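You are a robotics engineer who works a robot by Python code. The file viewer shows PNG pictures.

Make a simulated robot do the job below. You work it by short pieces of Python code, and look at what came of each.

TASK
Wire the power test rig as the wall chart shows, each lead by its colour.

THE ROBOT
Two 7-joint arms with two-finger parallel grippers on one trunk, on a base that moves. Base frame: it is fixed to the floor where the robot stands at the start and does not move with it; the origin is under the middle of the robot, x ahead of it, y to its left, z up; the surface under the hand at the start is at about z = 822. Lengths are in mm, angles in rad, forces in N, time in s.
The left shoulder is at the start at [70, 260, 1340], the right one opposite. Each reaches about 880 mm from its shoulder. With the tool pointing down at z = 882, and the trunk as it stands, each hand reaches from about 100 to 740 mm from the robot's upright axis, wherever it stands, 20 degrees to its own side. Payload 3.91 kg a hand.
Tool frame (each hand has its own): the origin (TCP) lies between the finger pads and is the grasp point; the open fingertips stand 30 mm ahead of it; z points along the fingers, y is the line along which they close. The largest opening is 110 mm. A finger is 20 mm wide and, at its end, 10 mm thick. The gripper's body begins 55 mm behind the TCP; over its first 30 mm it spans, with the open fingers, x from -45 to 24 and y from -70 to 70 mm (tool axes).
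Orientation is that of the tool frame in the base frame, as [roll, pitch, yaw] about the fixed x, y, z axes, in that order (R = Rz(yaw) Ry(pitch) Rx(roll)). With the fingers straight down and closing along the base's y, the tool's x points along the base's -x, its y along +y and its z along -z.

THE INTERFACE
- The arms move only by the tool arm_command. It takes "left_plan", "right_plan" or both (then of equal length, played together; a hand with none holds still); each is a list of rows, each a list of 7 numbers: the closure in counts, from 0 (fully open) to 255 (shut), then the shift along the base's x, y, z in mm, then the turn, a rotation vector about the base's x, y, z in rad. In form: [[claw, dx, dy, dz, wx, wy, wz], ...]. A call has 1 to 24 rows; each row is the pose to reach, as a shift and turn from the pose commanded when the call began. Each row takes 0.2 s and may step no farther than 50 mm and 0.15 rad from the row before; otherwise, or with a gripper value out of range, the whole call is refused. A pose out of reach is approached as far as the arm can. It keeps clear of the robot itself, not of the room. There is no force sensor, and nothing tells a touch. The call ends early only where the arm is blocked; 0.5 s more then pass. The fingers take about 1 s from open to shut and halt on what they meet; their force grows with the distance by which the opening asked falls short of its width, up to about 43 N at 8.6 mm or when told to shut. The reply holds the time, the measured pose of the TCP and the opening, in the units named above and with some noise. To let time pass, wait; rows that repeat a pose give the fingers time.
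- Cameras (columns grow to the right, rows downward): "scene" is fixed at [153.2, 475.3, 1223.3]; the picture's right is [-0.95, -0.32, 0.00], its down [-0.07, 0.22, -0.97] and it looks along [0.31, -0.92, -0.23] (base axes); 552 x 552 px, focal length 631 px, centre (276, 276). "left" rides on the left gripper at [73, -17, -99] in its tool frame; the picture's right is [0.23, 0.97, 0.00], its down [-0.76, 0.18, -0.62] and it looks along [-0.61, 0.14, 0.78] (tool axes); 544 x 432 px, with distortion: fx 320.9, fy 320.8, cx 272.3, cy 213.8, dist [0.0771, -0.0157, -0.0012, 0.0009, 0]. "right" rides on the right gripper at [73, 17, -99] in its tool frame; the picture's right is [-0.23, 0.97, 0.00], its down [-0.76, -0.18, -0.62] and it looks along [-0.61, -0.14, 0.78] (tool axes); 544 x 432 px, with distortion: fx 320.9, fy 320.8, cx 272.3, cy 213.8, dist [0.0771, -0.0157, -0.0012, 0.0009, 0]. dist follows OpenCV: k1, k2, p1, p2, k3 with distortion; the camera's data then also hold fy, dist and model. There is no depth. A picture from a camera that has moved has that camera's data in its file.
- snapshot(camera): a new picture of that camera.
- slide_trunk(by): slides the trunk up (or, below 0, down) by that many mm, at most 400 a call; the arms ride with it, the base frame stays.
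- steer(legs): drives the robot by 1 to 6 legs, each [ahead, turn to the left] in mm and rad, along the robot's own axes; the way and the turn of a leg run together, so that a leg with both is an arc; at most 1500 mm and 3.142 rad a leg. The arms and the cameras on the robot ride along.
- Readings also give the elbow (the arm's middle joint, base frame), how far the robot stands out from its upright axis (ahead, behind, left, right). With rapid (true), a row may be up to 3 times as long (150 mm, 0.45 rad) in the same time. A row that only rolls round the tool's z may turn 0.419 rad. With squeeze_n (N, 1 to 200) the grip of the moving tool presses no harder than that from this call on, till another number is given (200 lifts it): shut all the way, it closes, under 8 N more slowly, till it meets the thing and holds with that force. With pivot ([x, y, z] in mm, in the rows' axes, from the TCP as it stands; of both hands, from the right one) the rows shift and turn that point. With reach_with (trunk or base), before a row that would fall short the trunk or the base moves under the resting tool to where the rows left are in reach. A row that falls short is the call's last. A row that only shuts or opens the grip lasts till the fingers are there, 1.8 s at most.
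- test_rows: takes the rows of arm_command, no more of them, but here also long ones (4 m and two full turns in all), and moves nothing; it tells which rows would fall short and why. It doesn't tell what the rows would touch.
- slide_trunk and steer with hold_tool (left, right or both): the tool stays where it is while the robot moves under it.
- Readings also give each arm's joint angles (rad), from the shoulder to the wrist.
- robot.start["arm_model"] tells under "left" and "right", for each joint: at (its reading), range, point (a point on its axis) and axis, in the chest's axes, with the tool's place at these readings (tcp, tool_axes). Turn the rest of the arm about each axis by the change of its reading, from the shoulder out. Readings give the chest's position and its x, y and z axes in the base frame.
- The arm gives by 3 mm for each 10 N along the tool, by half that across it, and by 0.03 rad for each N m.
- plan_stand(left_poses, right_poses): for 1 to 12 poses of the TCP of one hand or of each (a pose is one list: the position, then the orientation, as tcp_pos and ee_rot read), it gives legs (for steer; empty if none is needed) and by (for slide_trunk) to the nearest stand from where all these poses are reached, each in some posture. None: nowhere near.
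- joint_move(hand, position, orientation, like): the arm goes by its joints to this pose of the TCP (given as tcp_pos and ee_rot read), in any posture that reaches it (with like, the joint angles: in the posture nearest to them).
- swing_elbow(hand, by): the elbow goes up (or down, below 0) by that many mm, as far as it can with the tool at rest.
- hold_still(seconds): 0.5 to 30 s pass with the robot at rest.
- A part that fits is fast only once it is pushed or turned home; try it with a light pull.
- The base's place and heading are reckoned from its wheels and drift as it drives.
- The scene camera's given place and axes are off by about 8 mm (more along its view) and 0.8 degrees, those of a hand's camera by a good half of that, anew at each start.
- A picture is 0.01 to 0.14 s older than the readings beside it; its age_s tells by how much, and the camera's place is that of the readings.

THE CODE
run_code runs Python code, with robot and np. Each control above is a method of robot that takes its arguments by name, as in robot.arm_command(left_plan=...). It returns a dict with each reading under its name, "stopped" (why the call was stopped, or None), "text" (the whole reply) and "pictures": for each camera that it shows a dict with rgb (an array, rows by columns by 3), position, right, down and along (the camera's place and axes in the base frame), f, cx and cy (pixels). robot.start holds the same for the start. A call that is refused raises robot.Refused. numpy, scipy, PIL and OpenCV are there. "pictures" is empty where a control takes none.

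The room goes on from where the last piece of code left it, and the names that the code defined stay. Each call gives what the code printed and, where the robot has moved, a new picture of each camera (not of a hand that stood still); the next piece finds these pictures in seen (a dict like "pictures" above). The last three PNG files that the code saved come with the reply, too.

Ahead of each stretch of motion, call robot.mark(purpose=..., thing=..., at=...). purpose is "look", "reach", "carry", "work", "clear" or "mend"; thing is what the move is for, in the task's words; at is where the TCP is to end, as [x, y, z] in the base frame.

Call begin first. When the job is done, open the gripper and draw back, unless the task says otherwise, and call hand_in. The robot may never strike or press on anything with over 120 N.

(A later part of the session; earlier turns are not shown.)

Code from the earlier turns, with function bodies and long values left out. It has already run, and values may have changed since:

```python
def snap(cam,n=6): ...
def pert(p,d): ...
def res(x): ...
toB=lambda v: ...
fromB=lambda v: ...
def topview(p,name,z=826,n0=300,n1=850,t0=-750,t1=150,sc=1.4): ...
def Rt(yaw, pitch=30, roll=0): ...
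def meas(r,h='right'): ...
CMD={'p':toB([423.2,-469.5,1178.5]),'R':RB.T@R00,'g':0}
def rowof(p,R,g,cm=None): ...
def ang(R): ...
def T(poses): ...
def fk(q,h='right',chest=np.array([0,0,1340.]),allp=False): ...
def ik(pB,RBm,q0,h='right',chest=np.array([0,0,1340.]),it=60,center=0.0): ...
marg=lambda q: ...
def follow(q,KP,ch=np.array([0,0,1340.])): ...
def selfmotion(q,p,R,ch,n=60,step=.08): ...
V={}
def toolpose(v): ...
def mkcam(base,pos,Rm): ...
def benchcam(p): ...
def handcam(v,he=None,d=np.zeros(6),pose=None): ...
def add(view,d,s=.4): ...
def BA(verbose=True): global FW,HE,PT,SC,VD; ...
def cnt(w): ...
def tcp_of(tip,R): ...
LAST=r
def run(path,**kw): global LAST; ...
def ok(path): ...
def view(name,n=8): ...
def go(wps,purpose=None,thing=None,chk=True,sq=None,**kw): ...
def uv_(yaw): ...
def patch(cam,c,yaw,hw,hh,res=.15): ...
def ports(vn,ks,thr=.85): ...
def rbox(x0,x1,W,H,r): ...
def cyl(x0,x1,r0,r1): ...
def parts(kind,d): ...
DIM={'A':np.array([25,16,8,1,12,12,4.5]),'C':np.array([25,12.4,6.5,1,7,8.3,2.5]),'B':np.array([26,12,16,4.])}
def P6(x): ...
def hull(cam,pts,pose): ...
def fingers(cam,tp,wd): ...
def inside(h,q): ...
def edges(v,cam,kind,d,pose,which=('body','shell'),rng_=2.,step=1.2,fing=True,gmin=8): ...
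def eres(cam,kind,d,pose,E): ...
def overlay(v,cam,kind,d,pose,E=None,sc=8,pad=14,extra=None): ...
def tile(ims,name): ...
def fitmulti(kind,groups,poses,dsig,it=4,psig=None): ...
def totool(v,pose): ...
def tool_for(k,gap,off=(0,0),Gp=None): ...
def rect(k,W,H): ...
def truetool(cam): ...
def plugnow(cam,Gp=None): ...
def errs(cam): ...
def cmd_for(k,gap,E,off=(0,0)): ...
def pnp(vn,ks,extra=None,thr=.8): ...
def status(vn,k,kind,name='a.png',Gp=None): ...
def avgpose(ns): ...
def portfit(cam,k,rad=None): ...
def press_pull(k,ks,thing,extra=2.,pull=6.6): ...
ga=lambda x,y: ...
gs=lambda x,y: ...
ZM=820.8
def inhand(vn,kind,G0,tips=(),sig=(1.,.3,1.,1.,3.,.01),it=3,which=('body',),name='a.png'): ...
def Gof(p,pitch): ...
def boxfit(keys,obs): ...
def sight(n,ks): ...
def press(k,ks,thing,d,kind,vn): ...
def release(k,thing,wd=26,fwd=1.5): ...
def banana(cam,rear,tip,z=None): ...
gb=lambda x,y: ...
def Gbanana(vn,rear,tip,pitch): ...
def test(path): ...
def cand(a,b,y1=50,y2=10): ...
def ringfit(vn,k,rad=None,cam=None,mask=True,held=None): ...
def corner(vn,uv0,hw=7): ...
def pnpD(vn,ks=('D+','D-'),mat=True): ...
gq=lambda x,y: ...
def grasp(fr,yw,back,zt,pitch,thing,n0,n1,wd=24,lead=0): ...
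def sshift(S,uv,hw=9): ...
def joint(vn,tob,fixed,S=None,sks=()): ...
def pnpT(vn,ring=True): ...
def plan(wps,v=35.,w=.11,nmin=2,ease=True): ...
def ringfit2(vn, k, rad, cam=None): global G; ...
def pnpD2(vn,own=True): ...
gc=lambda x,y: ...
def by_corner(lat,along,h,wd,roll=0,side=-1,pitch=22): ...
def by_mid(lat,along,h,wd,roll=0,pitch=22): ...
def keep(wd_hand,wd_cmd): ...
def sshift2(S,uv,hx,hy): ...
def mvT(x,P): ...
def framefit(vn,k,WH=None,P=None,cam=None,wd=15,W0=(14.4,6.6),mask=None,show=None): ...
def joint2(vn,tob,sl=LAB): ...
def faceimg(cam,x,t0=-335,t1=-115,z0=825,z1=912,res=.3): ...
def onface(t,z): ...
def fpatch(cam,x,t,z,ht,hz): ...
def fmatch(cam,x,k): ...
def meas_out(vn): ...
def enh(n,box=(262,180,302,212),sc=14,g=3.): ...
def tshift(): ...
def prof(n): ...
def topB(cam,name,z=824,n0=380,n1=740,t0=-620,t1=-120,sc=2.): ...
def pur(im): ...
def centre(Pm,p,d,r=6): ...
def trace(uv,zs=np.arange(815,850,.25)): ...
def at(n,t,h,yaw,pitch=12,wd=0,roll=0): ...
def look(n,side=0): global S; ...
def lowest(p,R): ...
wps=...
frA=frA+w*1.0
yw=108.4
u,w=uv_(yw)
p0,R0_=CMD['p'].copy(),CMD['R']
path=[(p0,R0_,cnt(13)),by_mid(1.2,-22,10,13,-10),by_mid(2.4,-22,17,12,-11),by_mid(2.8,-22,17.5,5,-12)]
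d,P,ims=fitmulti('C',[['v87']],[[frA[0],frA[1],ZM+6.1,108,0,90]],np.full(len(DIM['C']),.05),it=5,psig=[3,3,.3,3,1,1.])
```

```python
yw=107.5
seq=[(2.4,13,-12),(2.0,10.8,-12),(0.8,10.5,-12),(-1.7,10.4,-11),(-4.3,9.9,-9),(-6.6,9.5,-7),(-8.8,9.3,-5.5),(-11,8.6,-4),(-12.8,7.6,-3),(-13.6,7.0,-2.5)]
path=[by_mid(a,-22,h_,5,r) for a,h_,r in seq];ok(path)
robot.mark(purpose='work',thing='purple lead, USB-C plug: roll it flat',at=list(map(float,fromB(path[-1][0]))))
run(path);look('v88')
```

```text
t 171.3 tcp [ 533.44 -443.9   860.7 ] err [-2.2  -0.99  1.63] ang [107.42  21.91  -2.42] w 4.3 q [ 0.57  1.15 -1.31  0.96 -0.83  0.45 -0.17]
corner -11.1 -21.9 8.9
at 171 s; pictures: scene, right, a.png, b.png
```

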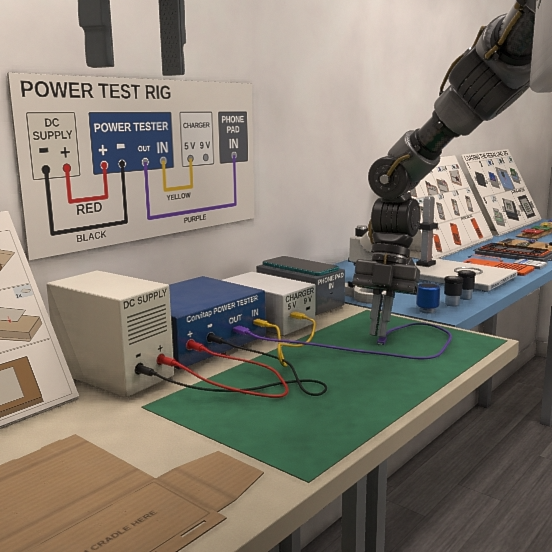

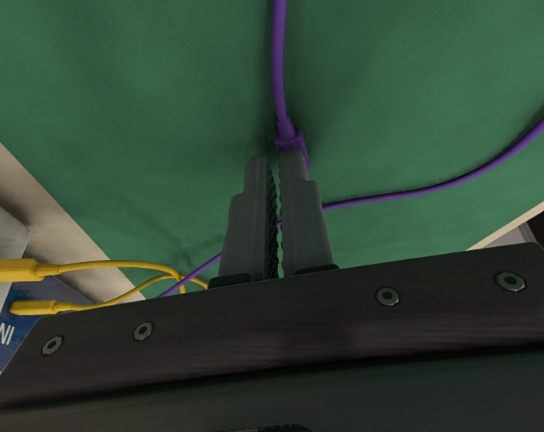

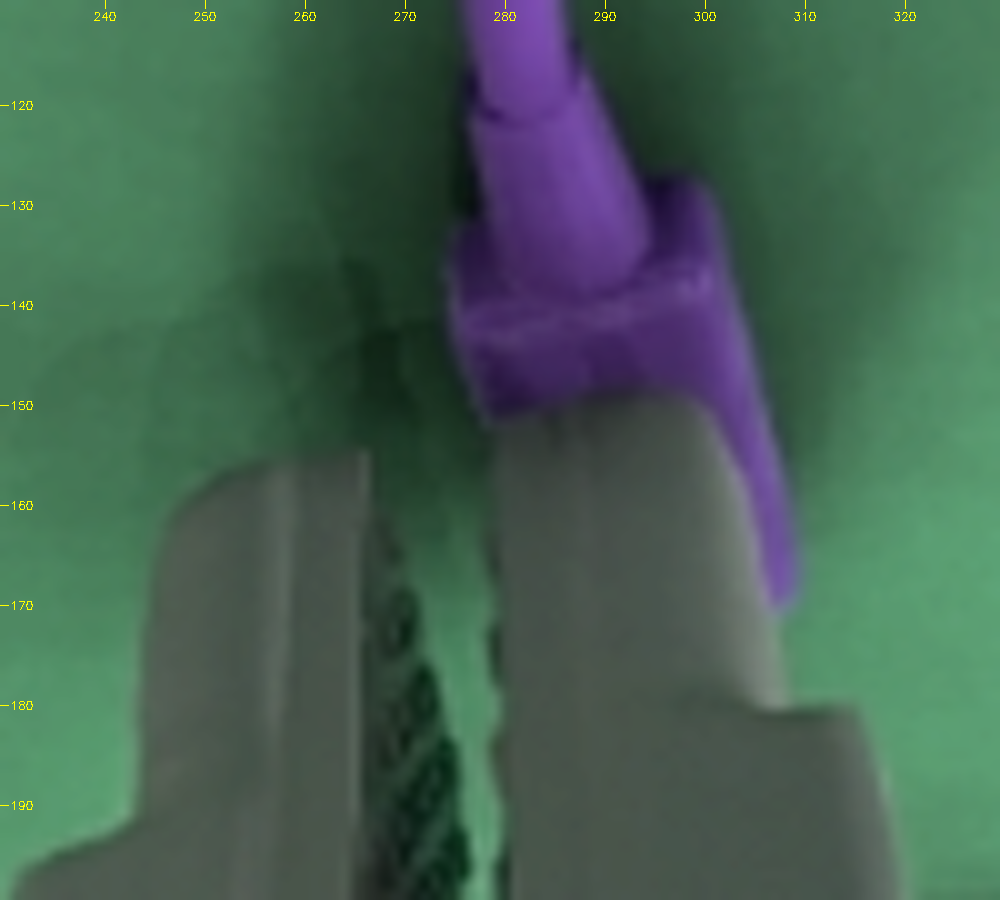

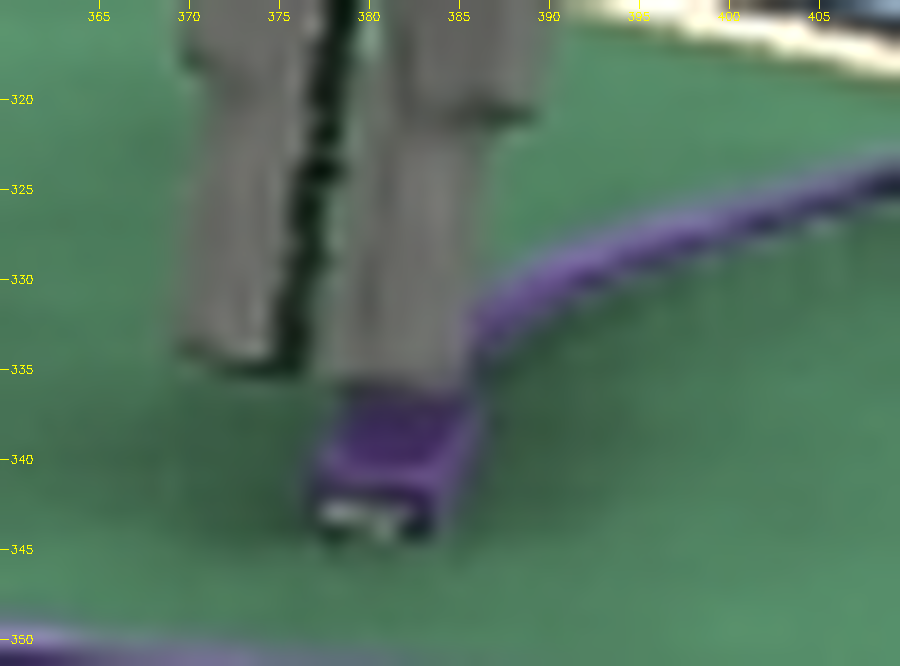

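```python
def fitC(n,wd,guess,roll=0,rs=1.):
    V[n]['rd']=dict(LAST,right_gripper_width=wd);handcam(V[n])
    d,P,ims=fitmulti('C',[[n]],[[guess[0],guess[1],ZM+3.8,guess[2],0,roll]],np.full(len(DIM['C']),.05),it=5,psig=[3,3,.3 if rs<2 else 1.,3,1,rs]);print(P);tile(ims,'c.png');return P[0]
tp,tR=toolpose(V['v88']);c=tp+tR@np.array([9.3,2.2,30]);g=c+w*6.5+u*20
Pc=fitC('v88',4.3,(g[0],g[1],107.5))
frA=np.r_[Pc[:2],ZM];yw=Pc[3];u,w=uv_(yw);print('south edge',(c-frA)@w,(c-frA)@u)
c=CMD['p']+CMD['R']@np.array([9.3,2.2,30]);print('cmd south edge',(c-frA)@w,(c-frA)@u)
```

```text
[[ 518.91 -423.27  824.76  109.91   -0.8     0.77]]
south edge -5.85021415954698 -21.387395350949184
cmd south edge -8.319749445067885 -21.518620853827947
at 171 s; pictures: c.png
```

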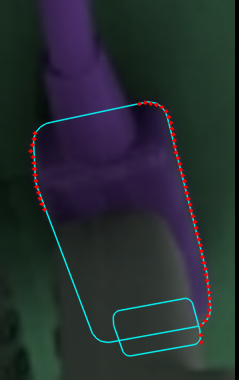

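```python
yw=109.
path=[by_corner(-2.0,-21.3,12.6,5,-2),by_corner(-.8,-21.3,7.9,5,5)];ok(path)
robot.mark(purpose='work',thing='purple lead, USB-C plug: hold it flat',at=list(map(float,fromB(path[-1][0]))))
run(path);look('v89',-1);Pc=fitC('v89',4.5,(frA[0],frA[1],109.5))
```

```text
t 172.2 tcp [ 526.6  -445.05  860.7 ] err [-1.4   0.37  0.6 ] ang [108.74  21.8    5.03] w 4.3 q [ 0.69  1.08 -1.43  0.81 -1.    0.49 -0.24]
corner -0.2 -20.7 8.5
[[ 519.23 -427.99  824.58  112.34   -0.77    0.34]]
at 172 s; pictures: scene, right, a.png, b.png, c.png
```

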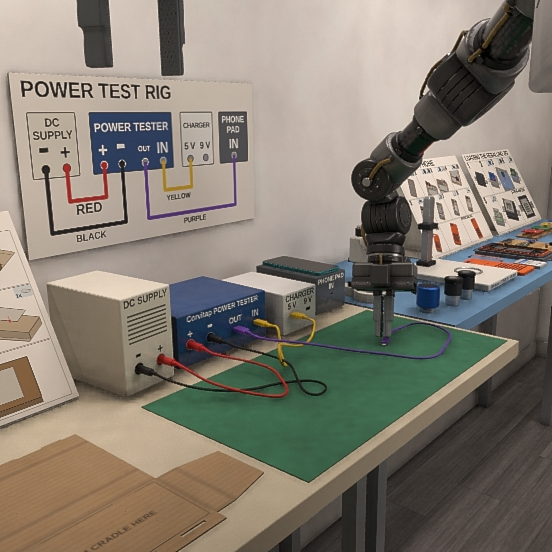

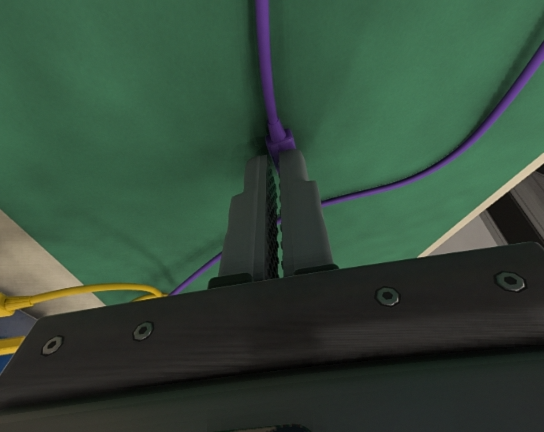

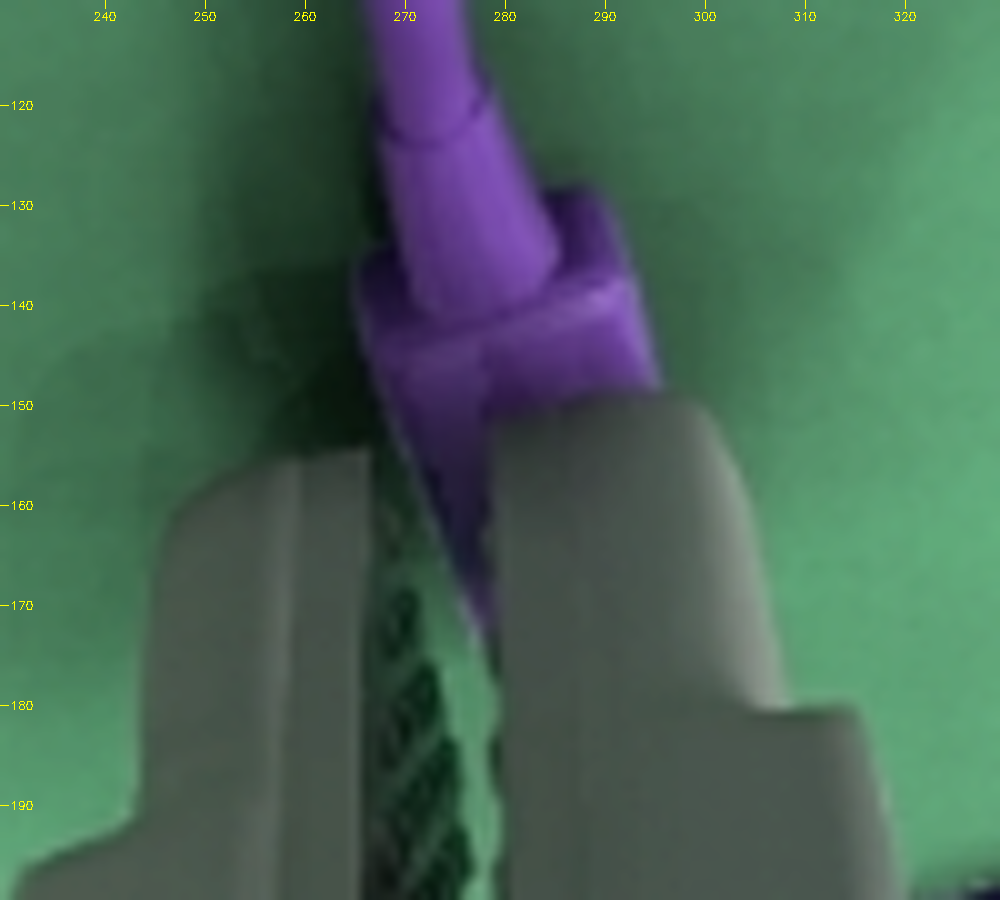

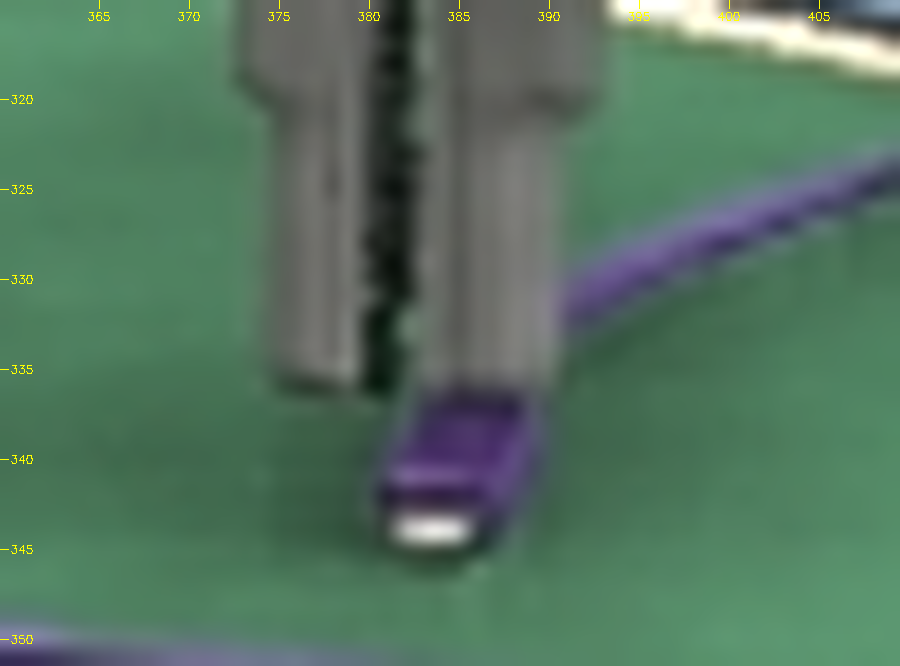

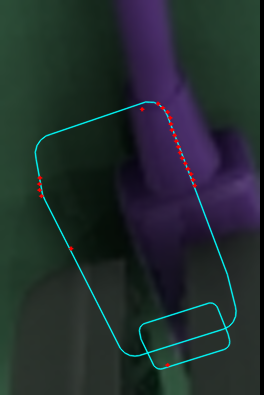

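```python
tp,tR=toolpose(V['v89']);c=tp+tR@np.array([9.3,2.15,30]);g=c+w*2.2+u*21
Pc=fitC('v89',4.3,(g[0],g[1],110))
frA=np.r_[Pc[:2],ZM];yw=109.;u,w=uv_(Pc[3]);ls,al=(c-frA)@w,(c-frA)@u;print('south edge',ls,al)
c=CMD['p']+CMD['R']@np.array([9.3,2.15,30]);lc=(c-frA)@w;print('cmd south edge',lc,(c-frA)@u)
l=(ls+lc)/2
a1=by_corner(l,al,7.4,5,-4,side=1)
path=[a1,(a1[0],a1[1],255),by_corner(l-2,al,7.3,0,4),by_corner(l-2,al,7.3,0,12)]+[by_corner(l-2,al,7.3,x,12) for x in(4.5,9,13)]
ok(path);robot.mark(purpose='work',thing='purple lead, USB-C plug: hold it flat',at=list(map(float,fromB(path[-1][0]))))
run(path);snap('right',8);look('v90',-1)
```

```text
[[ 511.72 -424.72  824.75  112.38   -0.68    0.28]]
south edge -2.2233846852195436 -21.82640115758557
cmd south edge -2.455775506349725 -22.442033849841604
Traceback (most recent call last):
  File "code161", line 10, in <module>
    run(path);snap('right',8);look('v90',-1)
    ~~~^^^^^^
  File "code19", line 23, in run
    r=robot.arm_command(right_plan=[rowof(*x) for x in c],**kw);LAST=r
Refused: row 1 steps farther than a row can; nothing moved
at 172 s; pictures: scene, c.png
```

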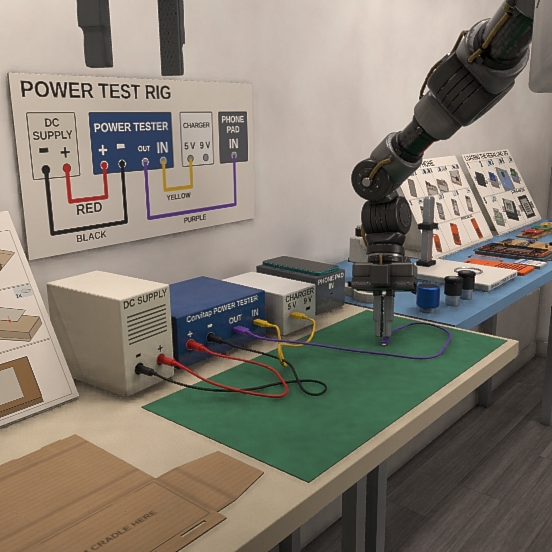

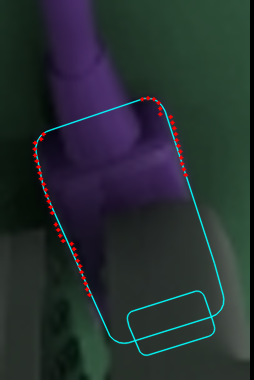

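```python
a1=by_corner(l,al,7.4,5,-3.3,side=1)
path=[a1,(a1[0],a1[1],255),by_corner(l-2,al,7.3,0,4),by_corner(l-2,al,7.3,0,11.5)]+[by_corner(l-2,al,7.3,x,11.5) for x in(4.5,9,13)]
ok(path);robot.mark(purpose='work',thing='purple lead, USB-C plug: hold it flat',at=list(map(float,fromB(path[-1][0]))))
run(path);snap('right',8);look('v90',-1)
```

```text
t 174.0 tcp [ 525.14 -447.12  860.2 ] err [ 0.37 -1.36  0.13] ang [109.    22.12  11.47] w 13.7 q [ 0.81  0.95 -1.64  0.59 -1.11  0.62 -0.29]
corner -4.4 -23.5 7.1
at 174 s; pictures: scene, right, a.png, b.png
```

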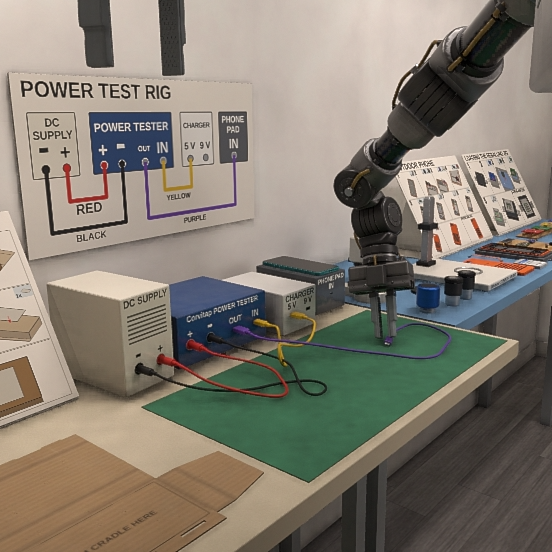

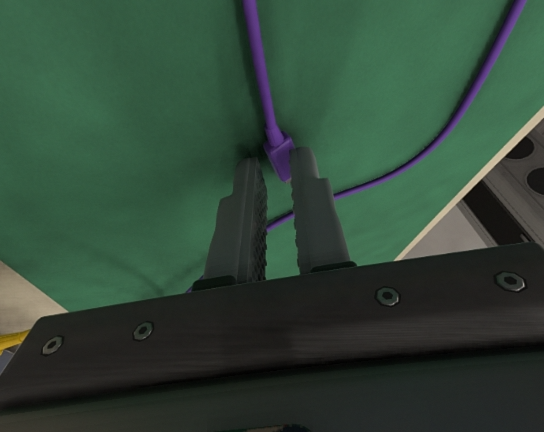

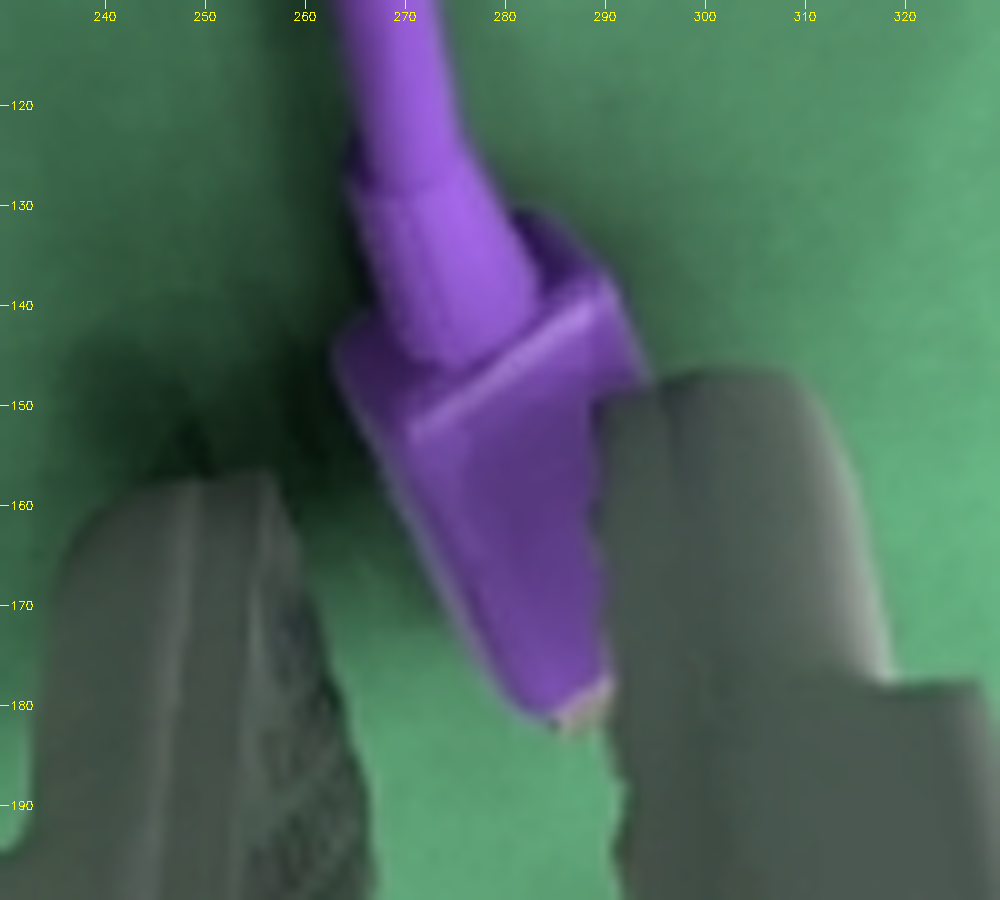

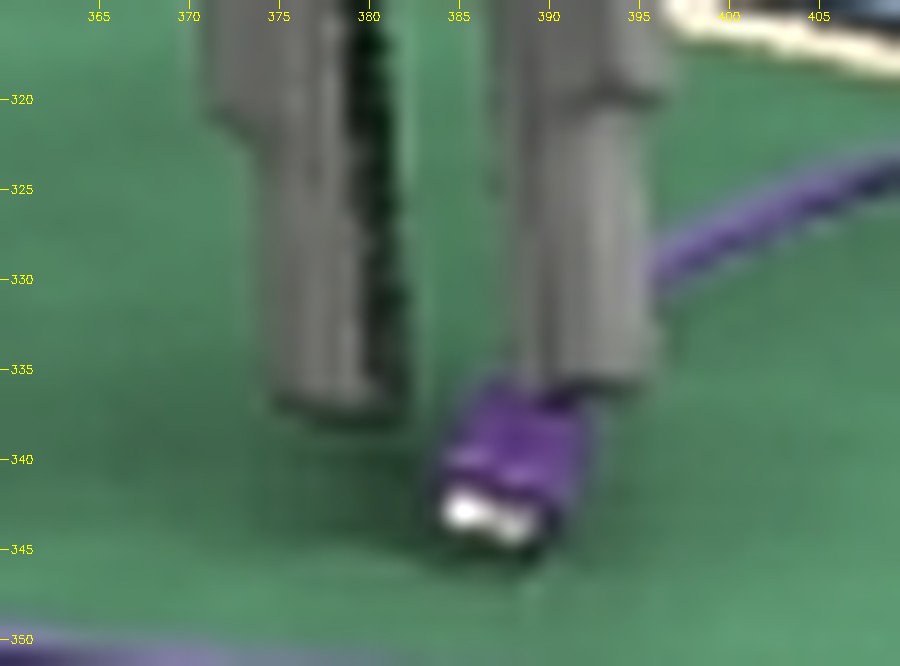

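```python
tp,tR=toolpose(V['v90']);c=tp+tR@np.array([9.3,6.85,30]);g=c-w*3+u*21.5
V['v90']['rd']=dict(LAST);handcam(V['v90'])
d,P,ims=fitmulti('C',[['v90']],[[g[0],g[1],ZM+5.2,112,0,-18]],np.full(len(DIM['C']),.05),it=6,psig=[3,3,.5,3,1,8]);print(P);tile(ims,'c.png');Pc=P[0]
pm=P6(Pc);print('south edge in the plug frame',pm[1].T@(c-pm[0]),'north edge',pm[1].T@(tp+tR@np.array([9.3,-6.85,30])-pm[0]),'h',c[2]-ZM,'err',tp-CMD['p'])
```

```text
[[ 506.68 -428.12  825.99  112.88   -2.83  -17.33]]
south edge in the plug frame [-21.61   1.97   4.33] north edge [-22.41  -9.98  -2.31] h 9.791057118934077 err [ 0.42 -1.64 -0.17]
at 174 s; pictures: c.png
```

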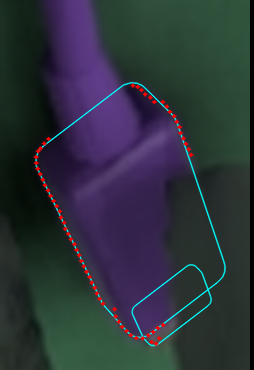

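```python
yw=111.;u,w=uv_(112.5);frA=np.r_[Pc[:2],ZM]-w*1.1;al=-20.3
path=[by_corner(1.5,al,9.7,13,4,side=1),by_corner(-.2,al,8.8,13,-3.5,side=1),by_corner(-.2,al,7.7,13,-9,side=1)]+[by_corner(-.2,al,7.7,x,-9,side=1) for x in(8.5,4,0)]
ok(path);robot.mark(purpose='mend',thing='purple lead, USB-C plug: hold it flat',at=list(map(float,fromB(path[-1][0]))))
run(path);snap('right',12);look('v91',0)
```

```text
t 175.6 tcp [ 513.74 -450.89  861.1 ] err [ 1.72 -0.31  1.69] ang [110.94  22.12  -9.01] w 0.0 q [ 0.39  1.24 -1.2   1.1  -0.65  0.44 -0.2 ]
corner -2.3 -20.6 9.7
at 176 s; pictures: scene, right, a.png, b.png
```

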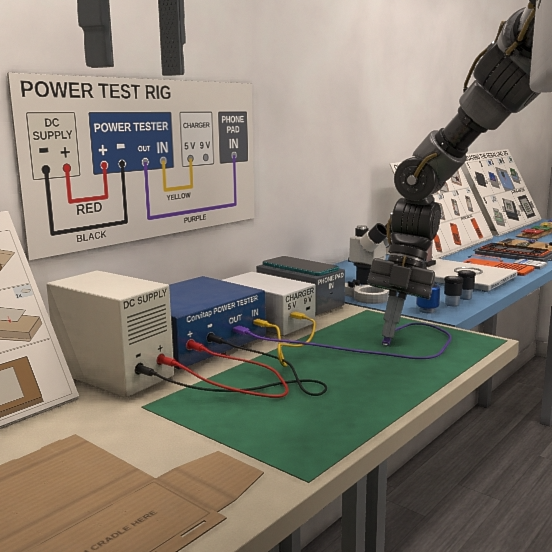

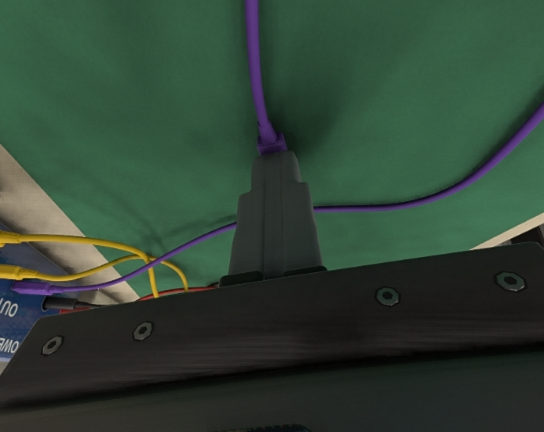

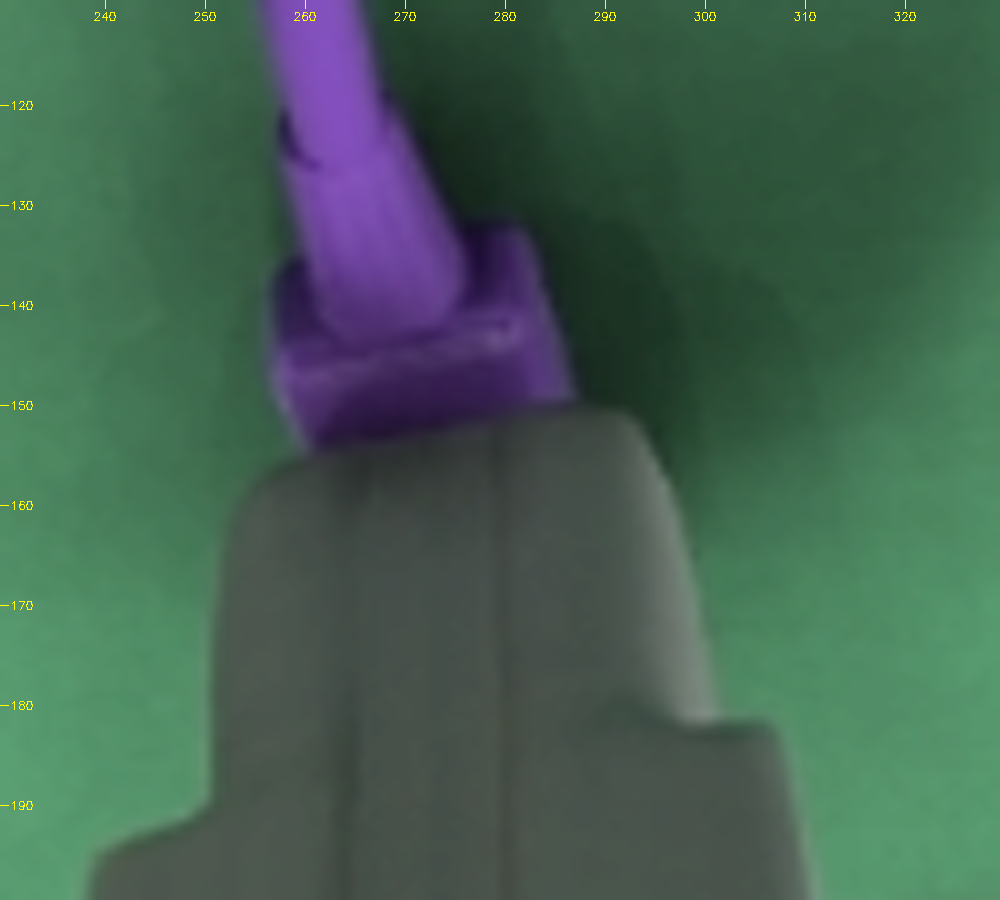

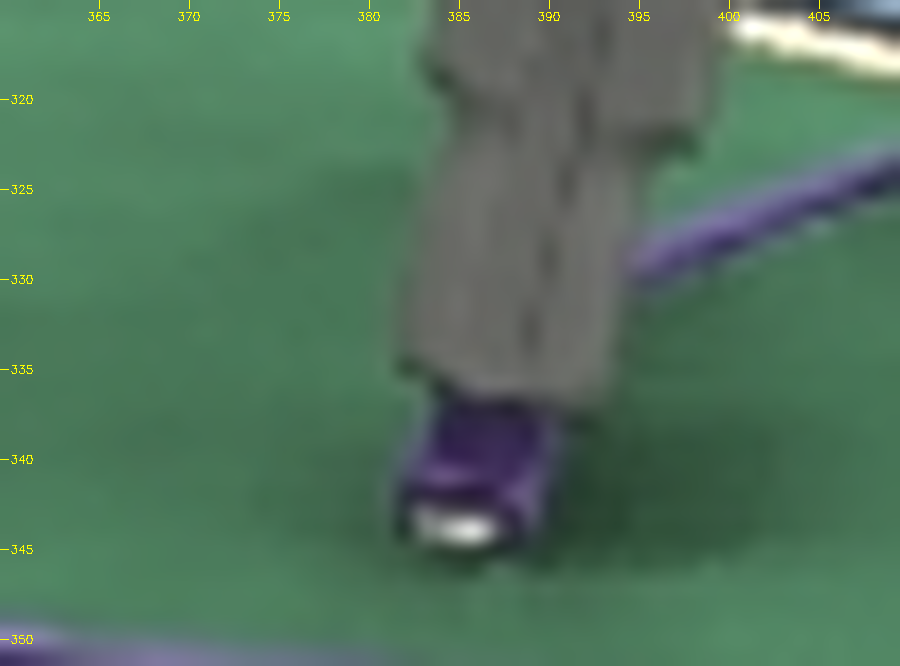

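```python
frA=frA-w*2.3
c=CMD['p']+CMD['R']@np.array([9.3,0,30]);print((c-frA)@w)
path=[by_corner(1.0,al,7.4,0,-1),by_corner(.5,al,7.4,0,6.5)]+[by_corner(.5,al,7.4,x,6.5) for x in(4.2,8.2,12.1)]
ok(path);robot.mark(purpose='work',thing='purple lead, USB-C plug: hold it flat',at=list(map(float,fromB(path[-1][0]))))
run(path);snap('right',12);look('v92',-1)
```

```text
2.100000000000043
t 177.1 tcp [ 516.04 -449.35  861.5 ] err [ 0.28 -0.26  1.52] ang [111.16  22.15   6.4 ] w 11.8 q [ 0.69  1.07 -1.42  0.78 -1.06  0.48 -0.31]
corner -0.2 -21.6 8.8
at 177 s; pictures: scene, right, a.png, b.png
```

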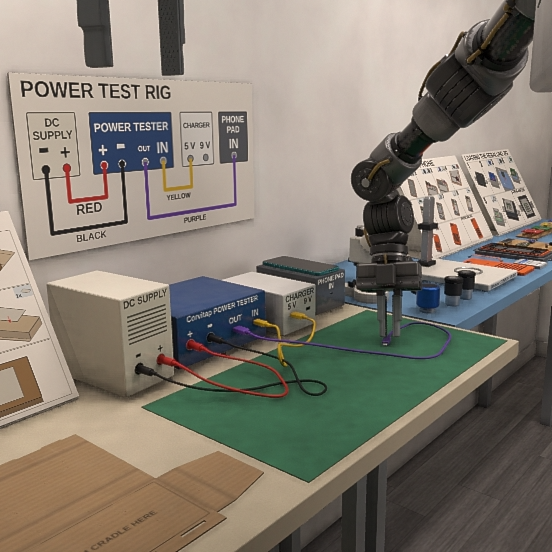

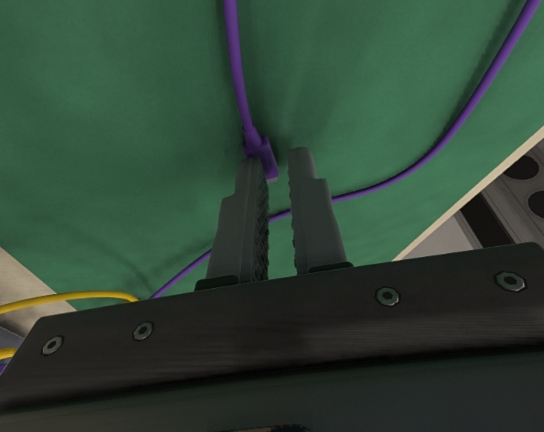

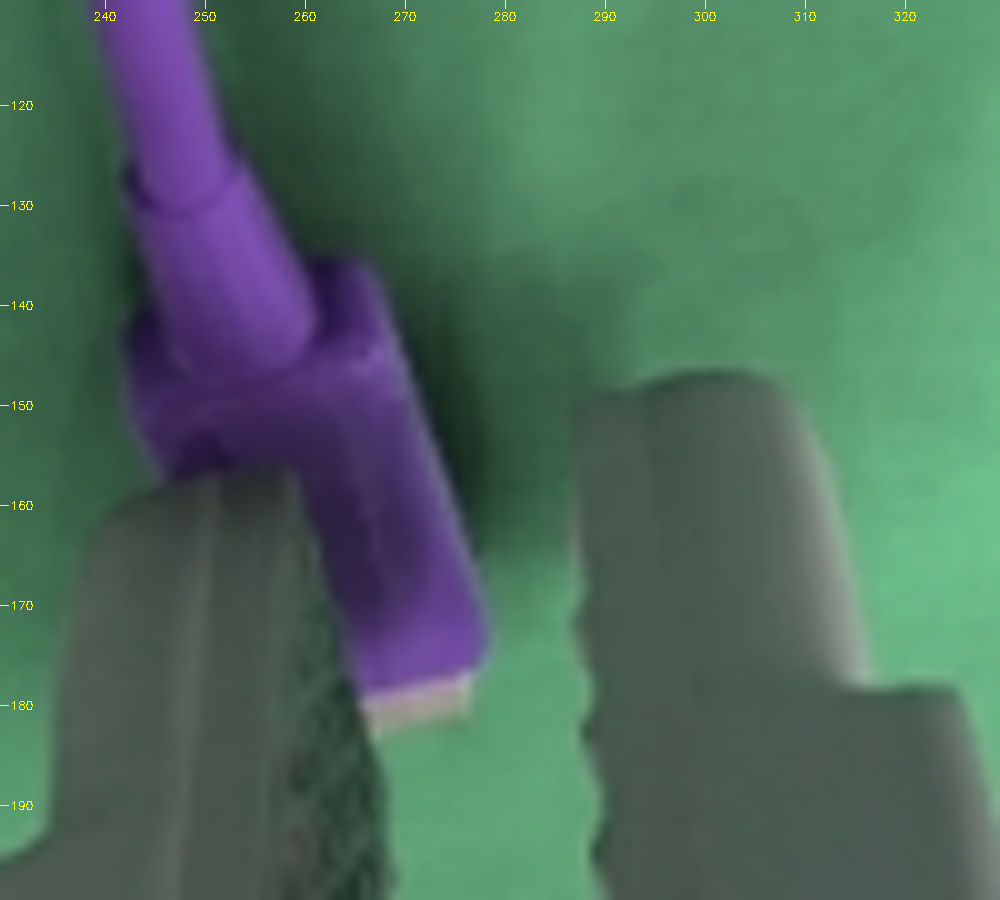

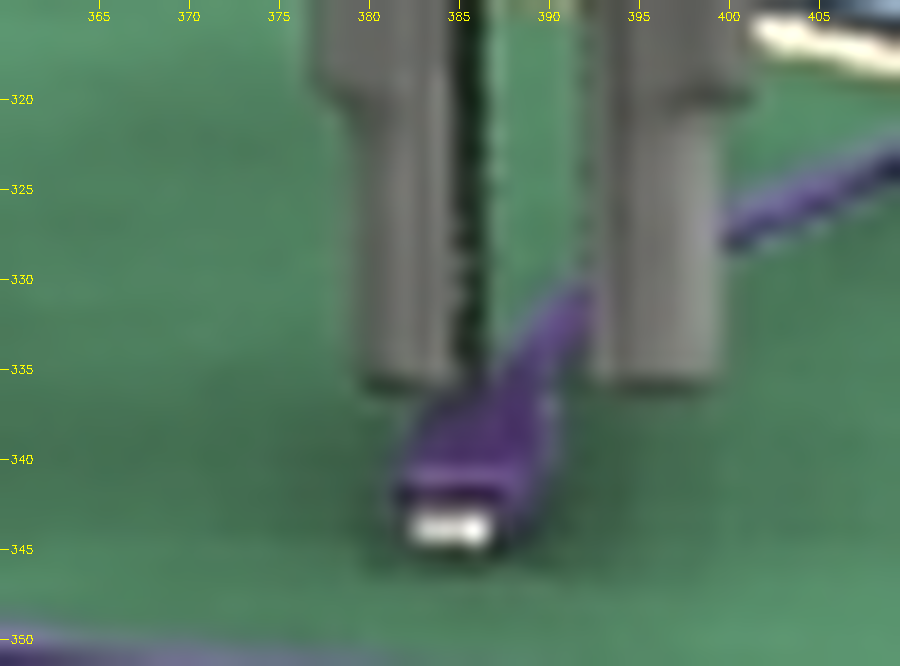

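```python
yw=112.
path=[by_corner(.2,al,7.5,12.9,-1.5),by_corner(.2,al,7.5,12.9,-9.5),by_corner(.2,al,7.6,12.9,-17),by_corner(0,al,8.8,12.9,-17),by_corner(-.8,al,10.0,12.9,-17)]
ok(path);robot.mark(purpose='reach',thing='purple lead, USB-C plug',at=list(map(float,fromB(path[-1][0]))))
run(path);snap('right',12);look('v93',-1)
```

```text
t 178.2 tcp [ 504.7 -454.7  857.8] err [-0.4  -1.27 -1.05] ang [112.1   21.99 -17.11] w 12.7 q [ 0.19  1.27 -1.1   1.18 -0.41  0.45 -0.2 ]
corner -0.3 -20.8 9.4
at 178 s; pictures: scene, right, a.png, b.png
```

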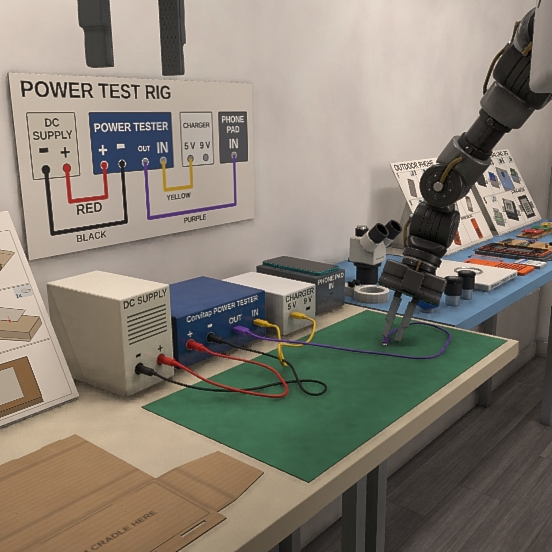

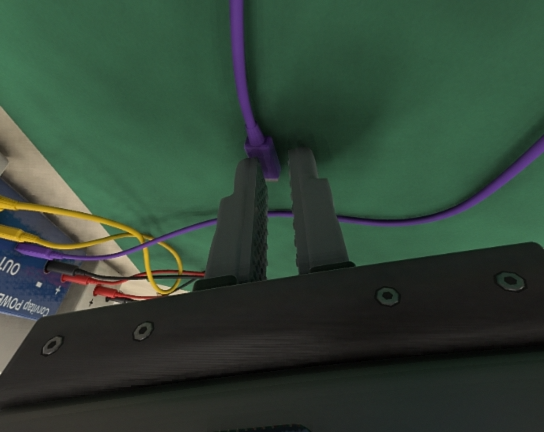

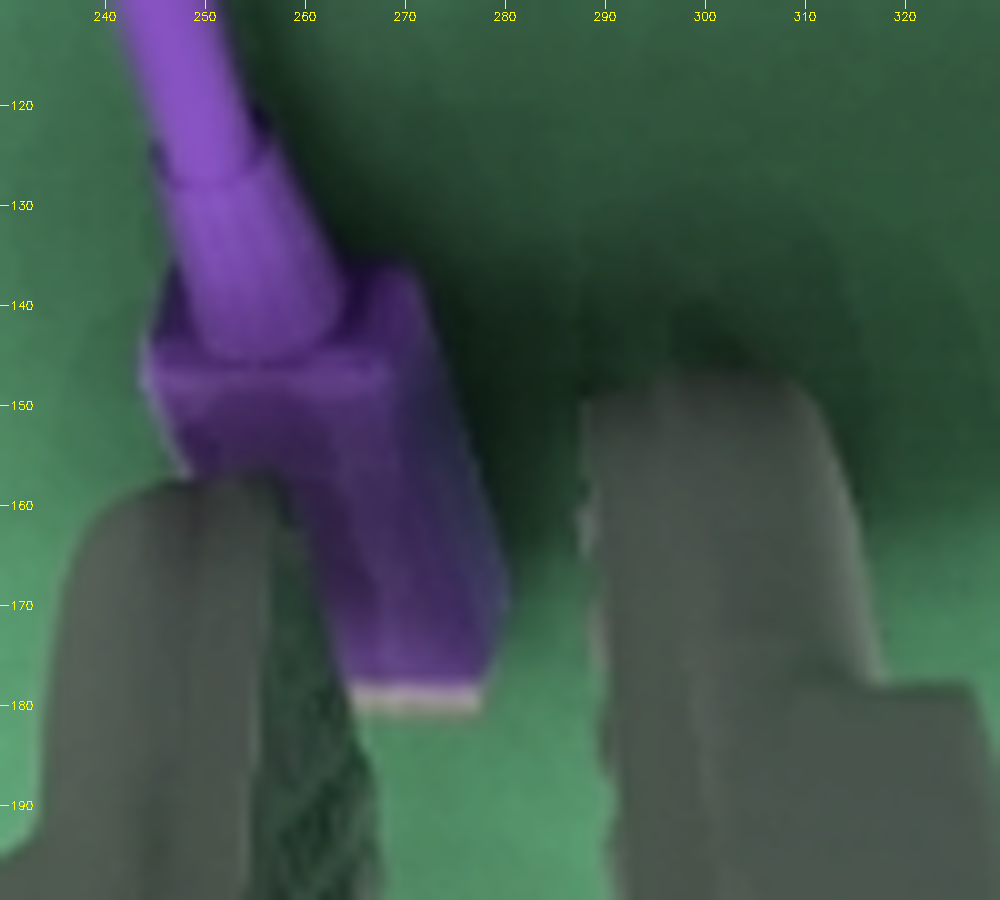

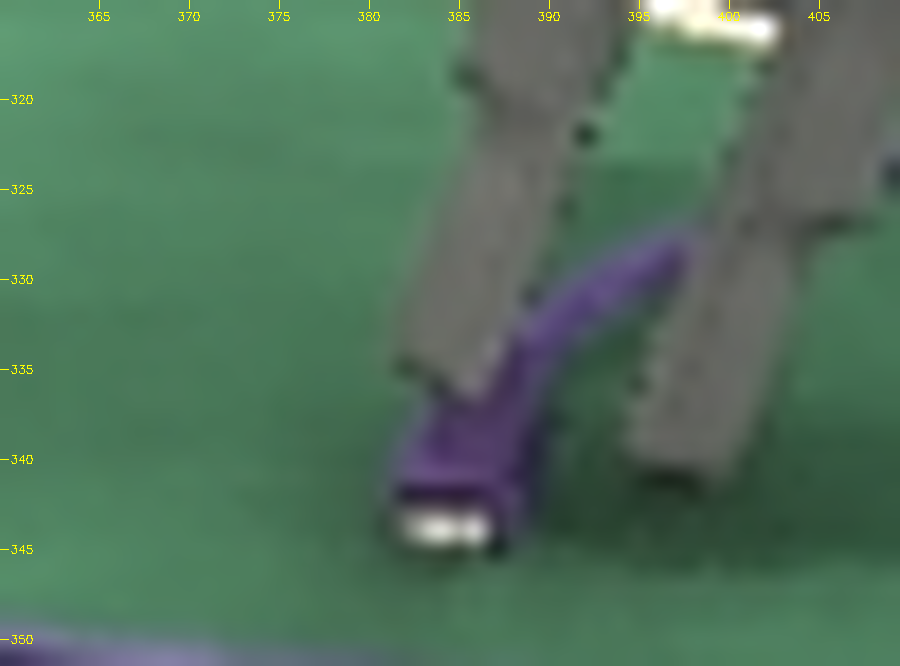

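```python
path=[by_corner(-1.2,al,11.2,12.9,-17),by_corner(-3.3,al,11.0,12.9,-17)]
robot.mark(purpose='reach',thing='purple lead, USB-C plug',at=list(map(float,fromB(path[-1][0]))))
run(path);look('v94',-1)
```

```text
t 178.9 tcp [ 505.6  -450.93  858.4 ] err [-1.81  1.55 -1.45] ang [111.87  22.12 -17.15] w 12.9 q [ 0.2   1.27 -1.1   1.18 -0.43  0.45 -0.2 ]
corner -2.8 -18.5 9.5
at 179 s; pictures: scene, a.png, b.png
```

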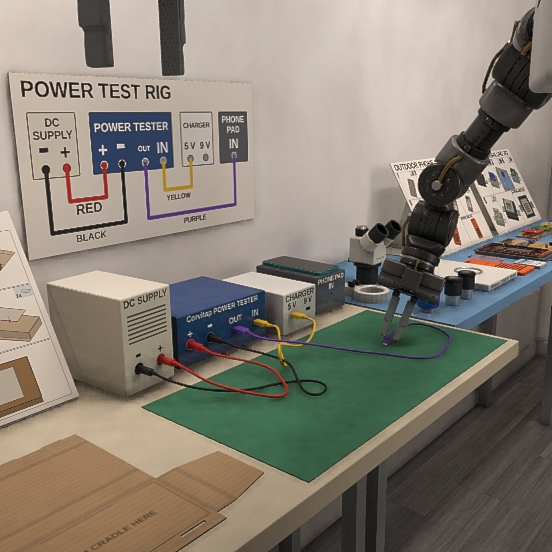

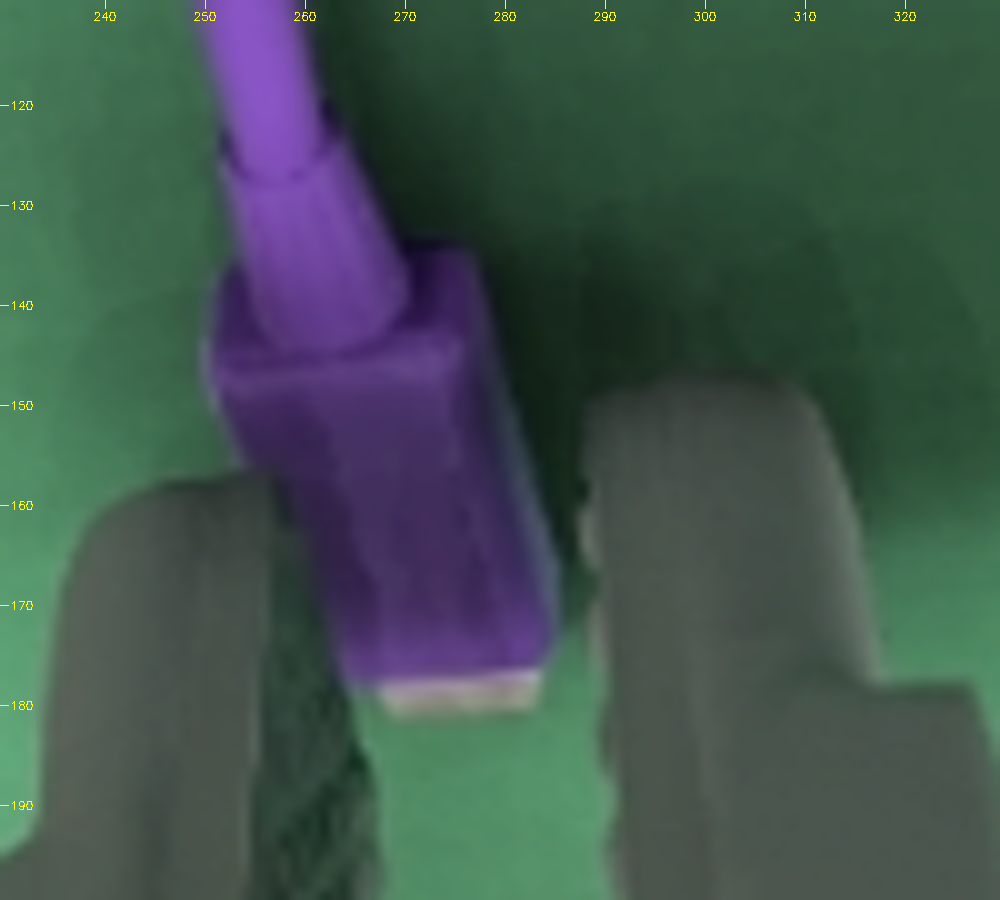

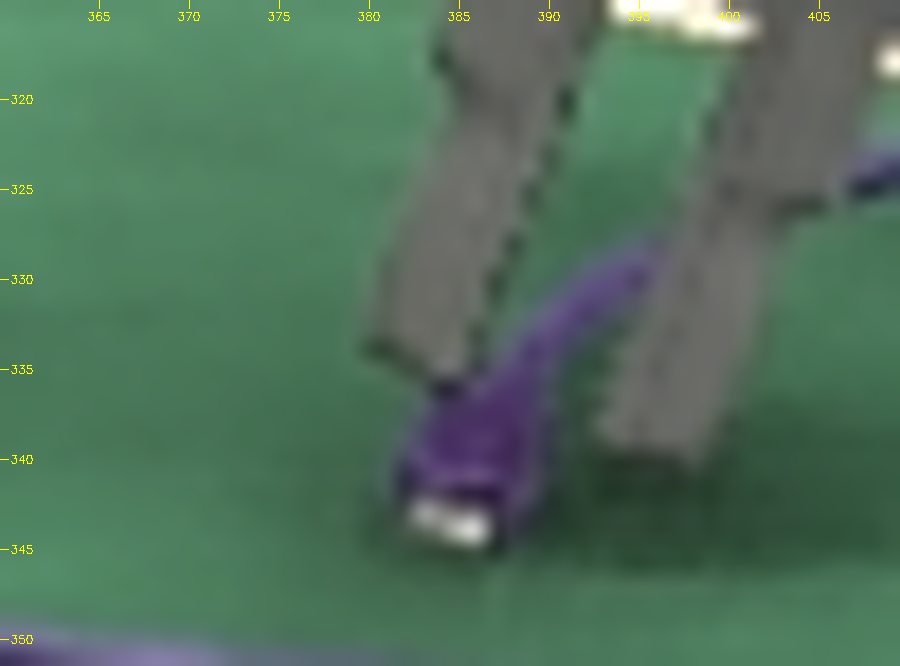

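```python
r1=by_corner(-7.4,-20.8,10.8,12.9,-17);r2=by_corner(-8.3,-21.3,3.3,12.9,-9.5)
path=[r1,r2,(r2[0],r2[1],255)];ok(path)
robot.mark(purpose='reach',thing='purple lead, USB-C plug',at=list(map(float,fromB(r2[0]))))
run(path);snap('right',4);look('v95',0)
```

```text
t 180.6 tcp [ 515.94 -449.93  855.1 ] err [0.01 0.14 1.19] ang [111.76  22.33  -9.59] w 6.7 q [ 0.38  1.21 -1.18  1.05 -0.68  0.46 -0.25]
corner -2.4 -21.5 4.0
at 181 s; pictures: scene, right, a.png, b.png
```

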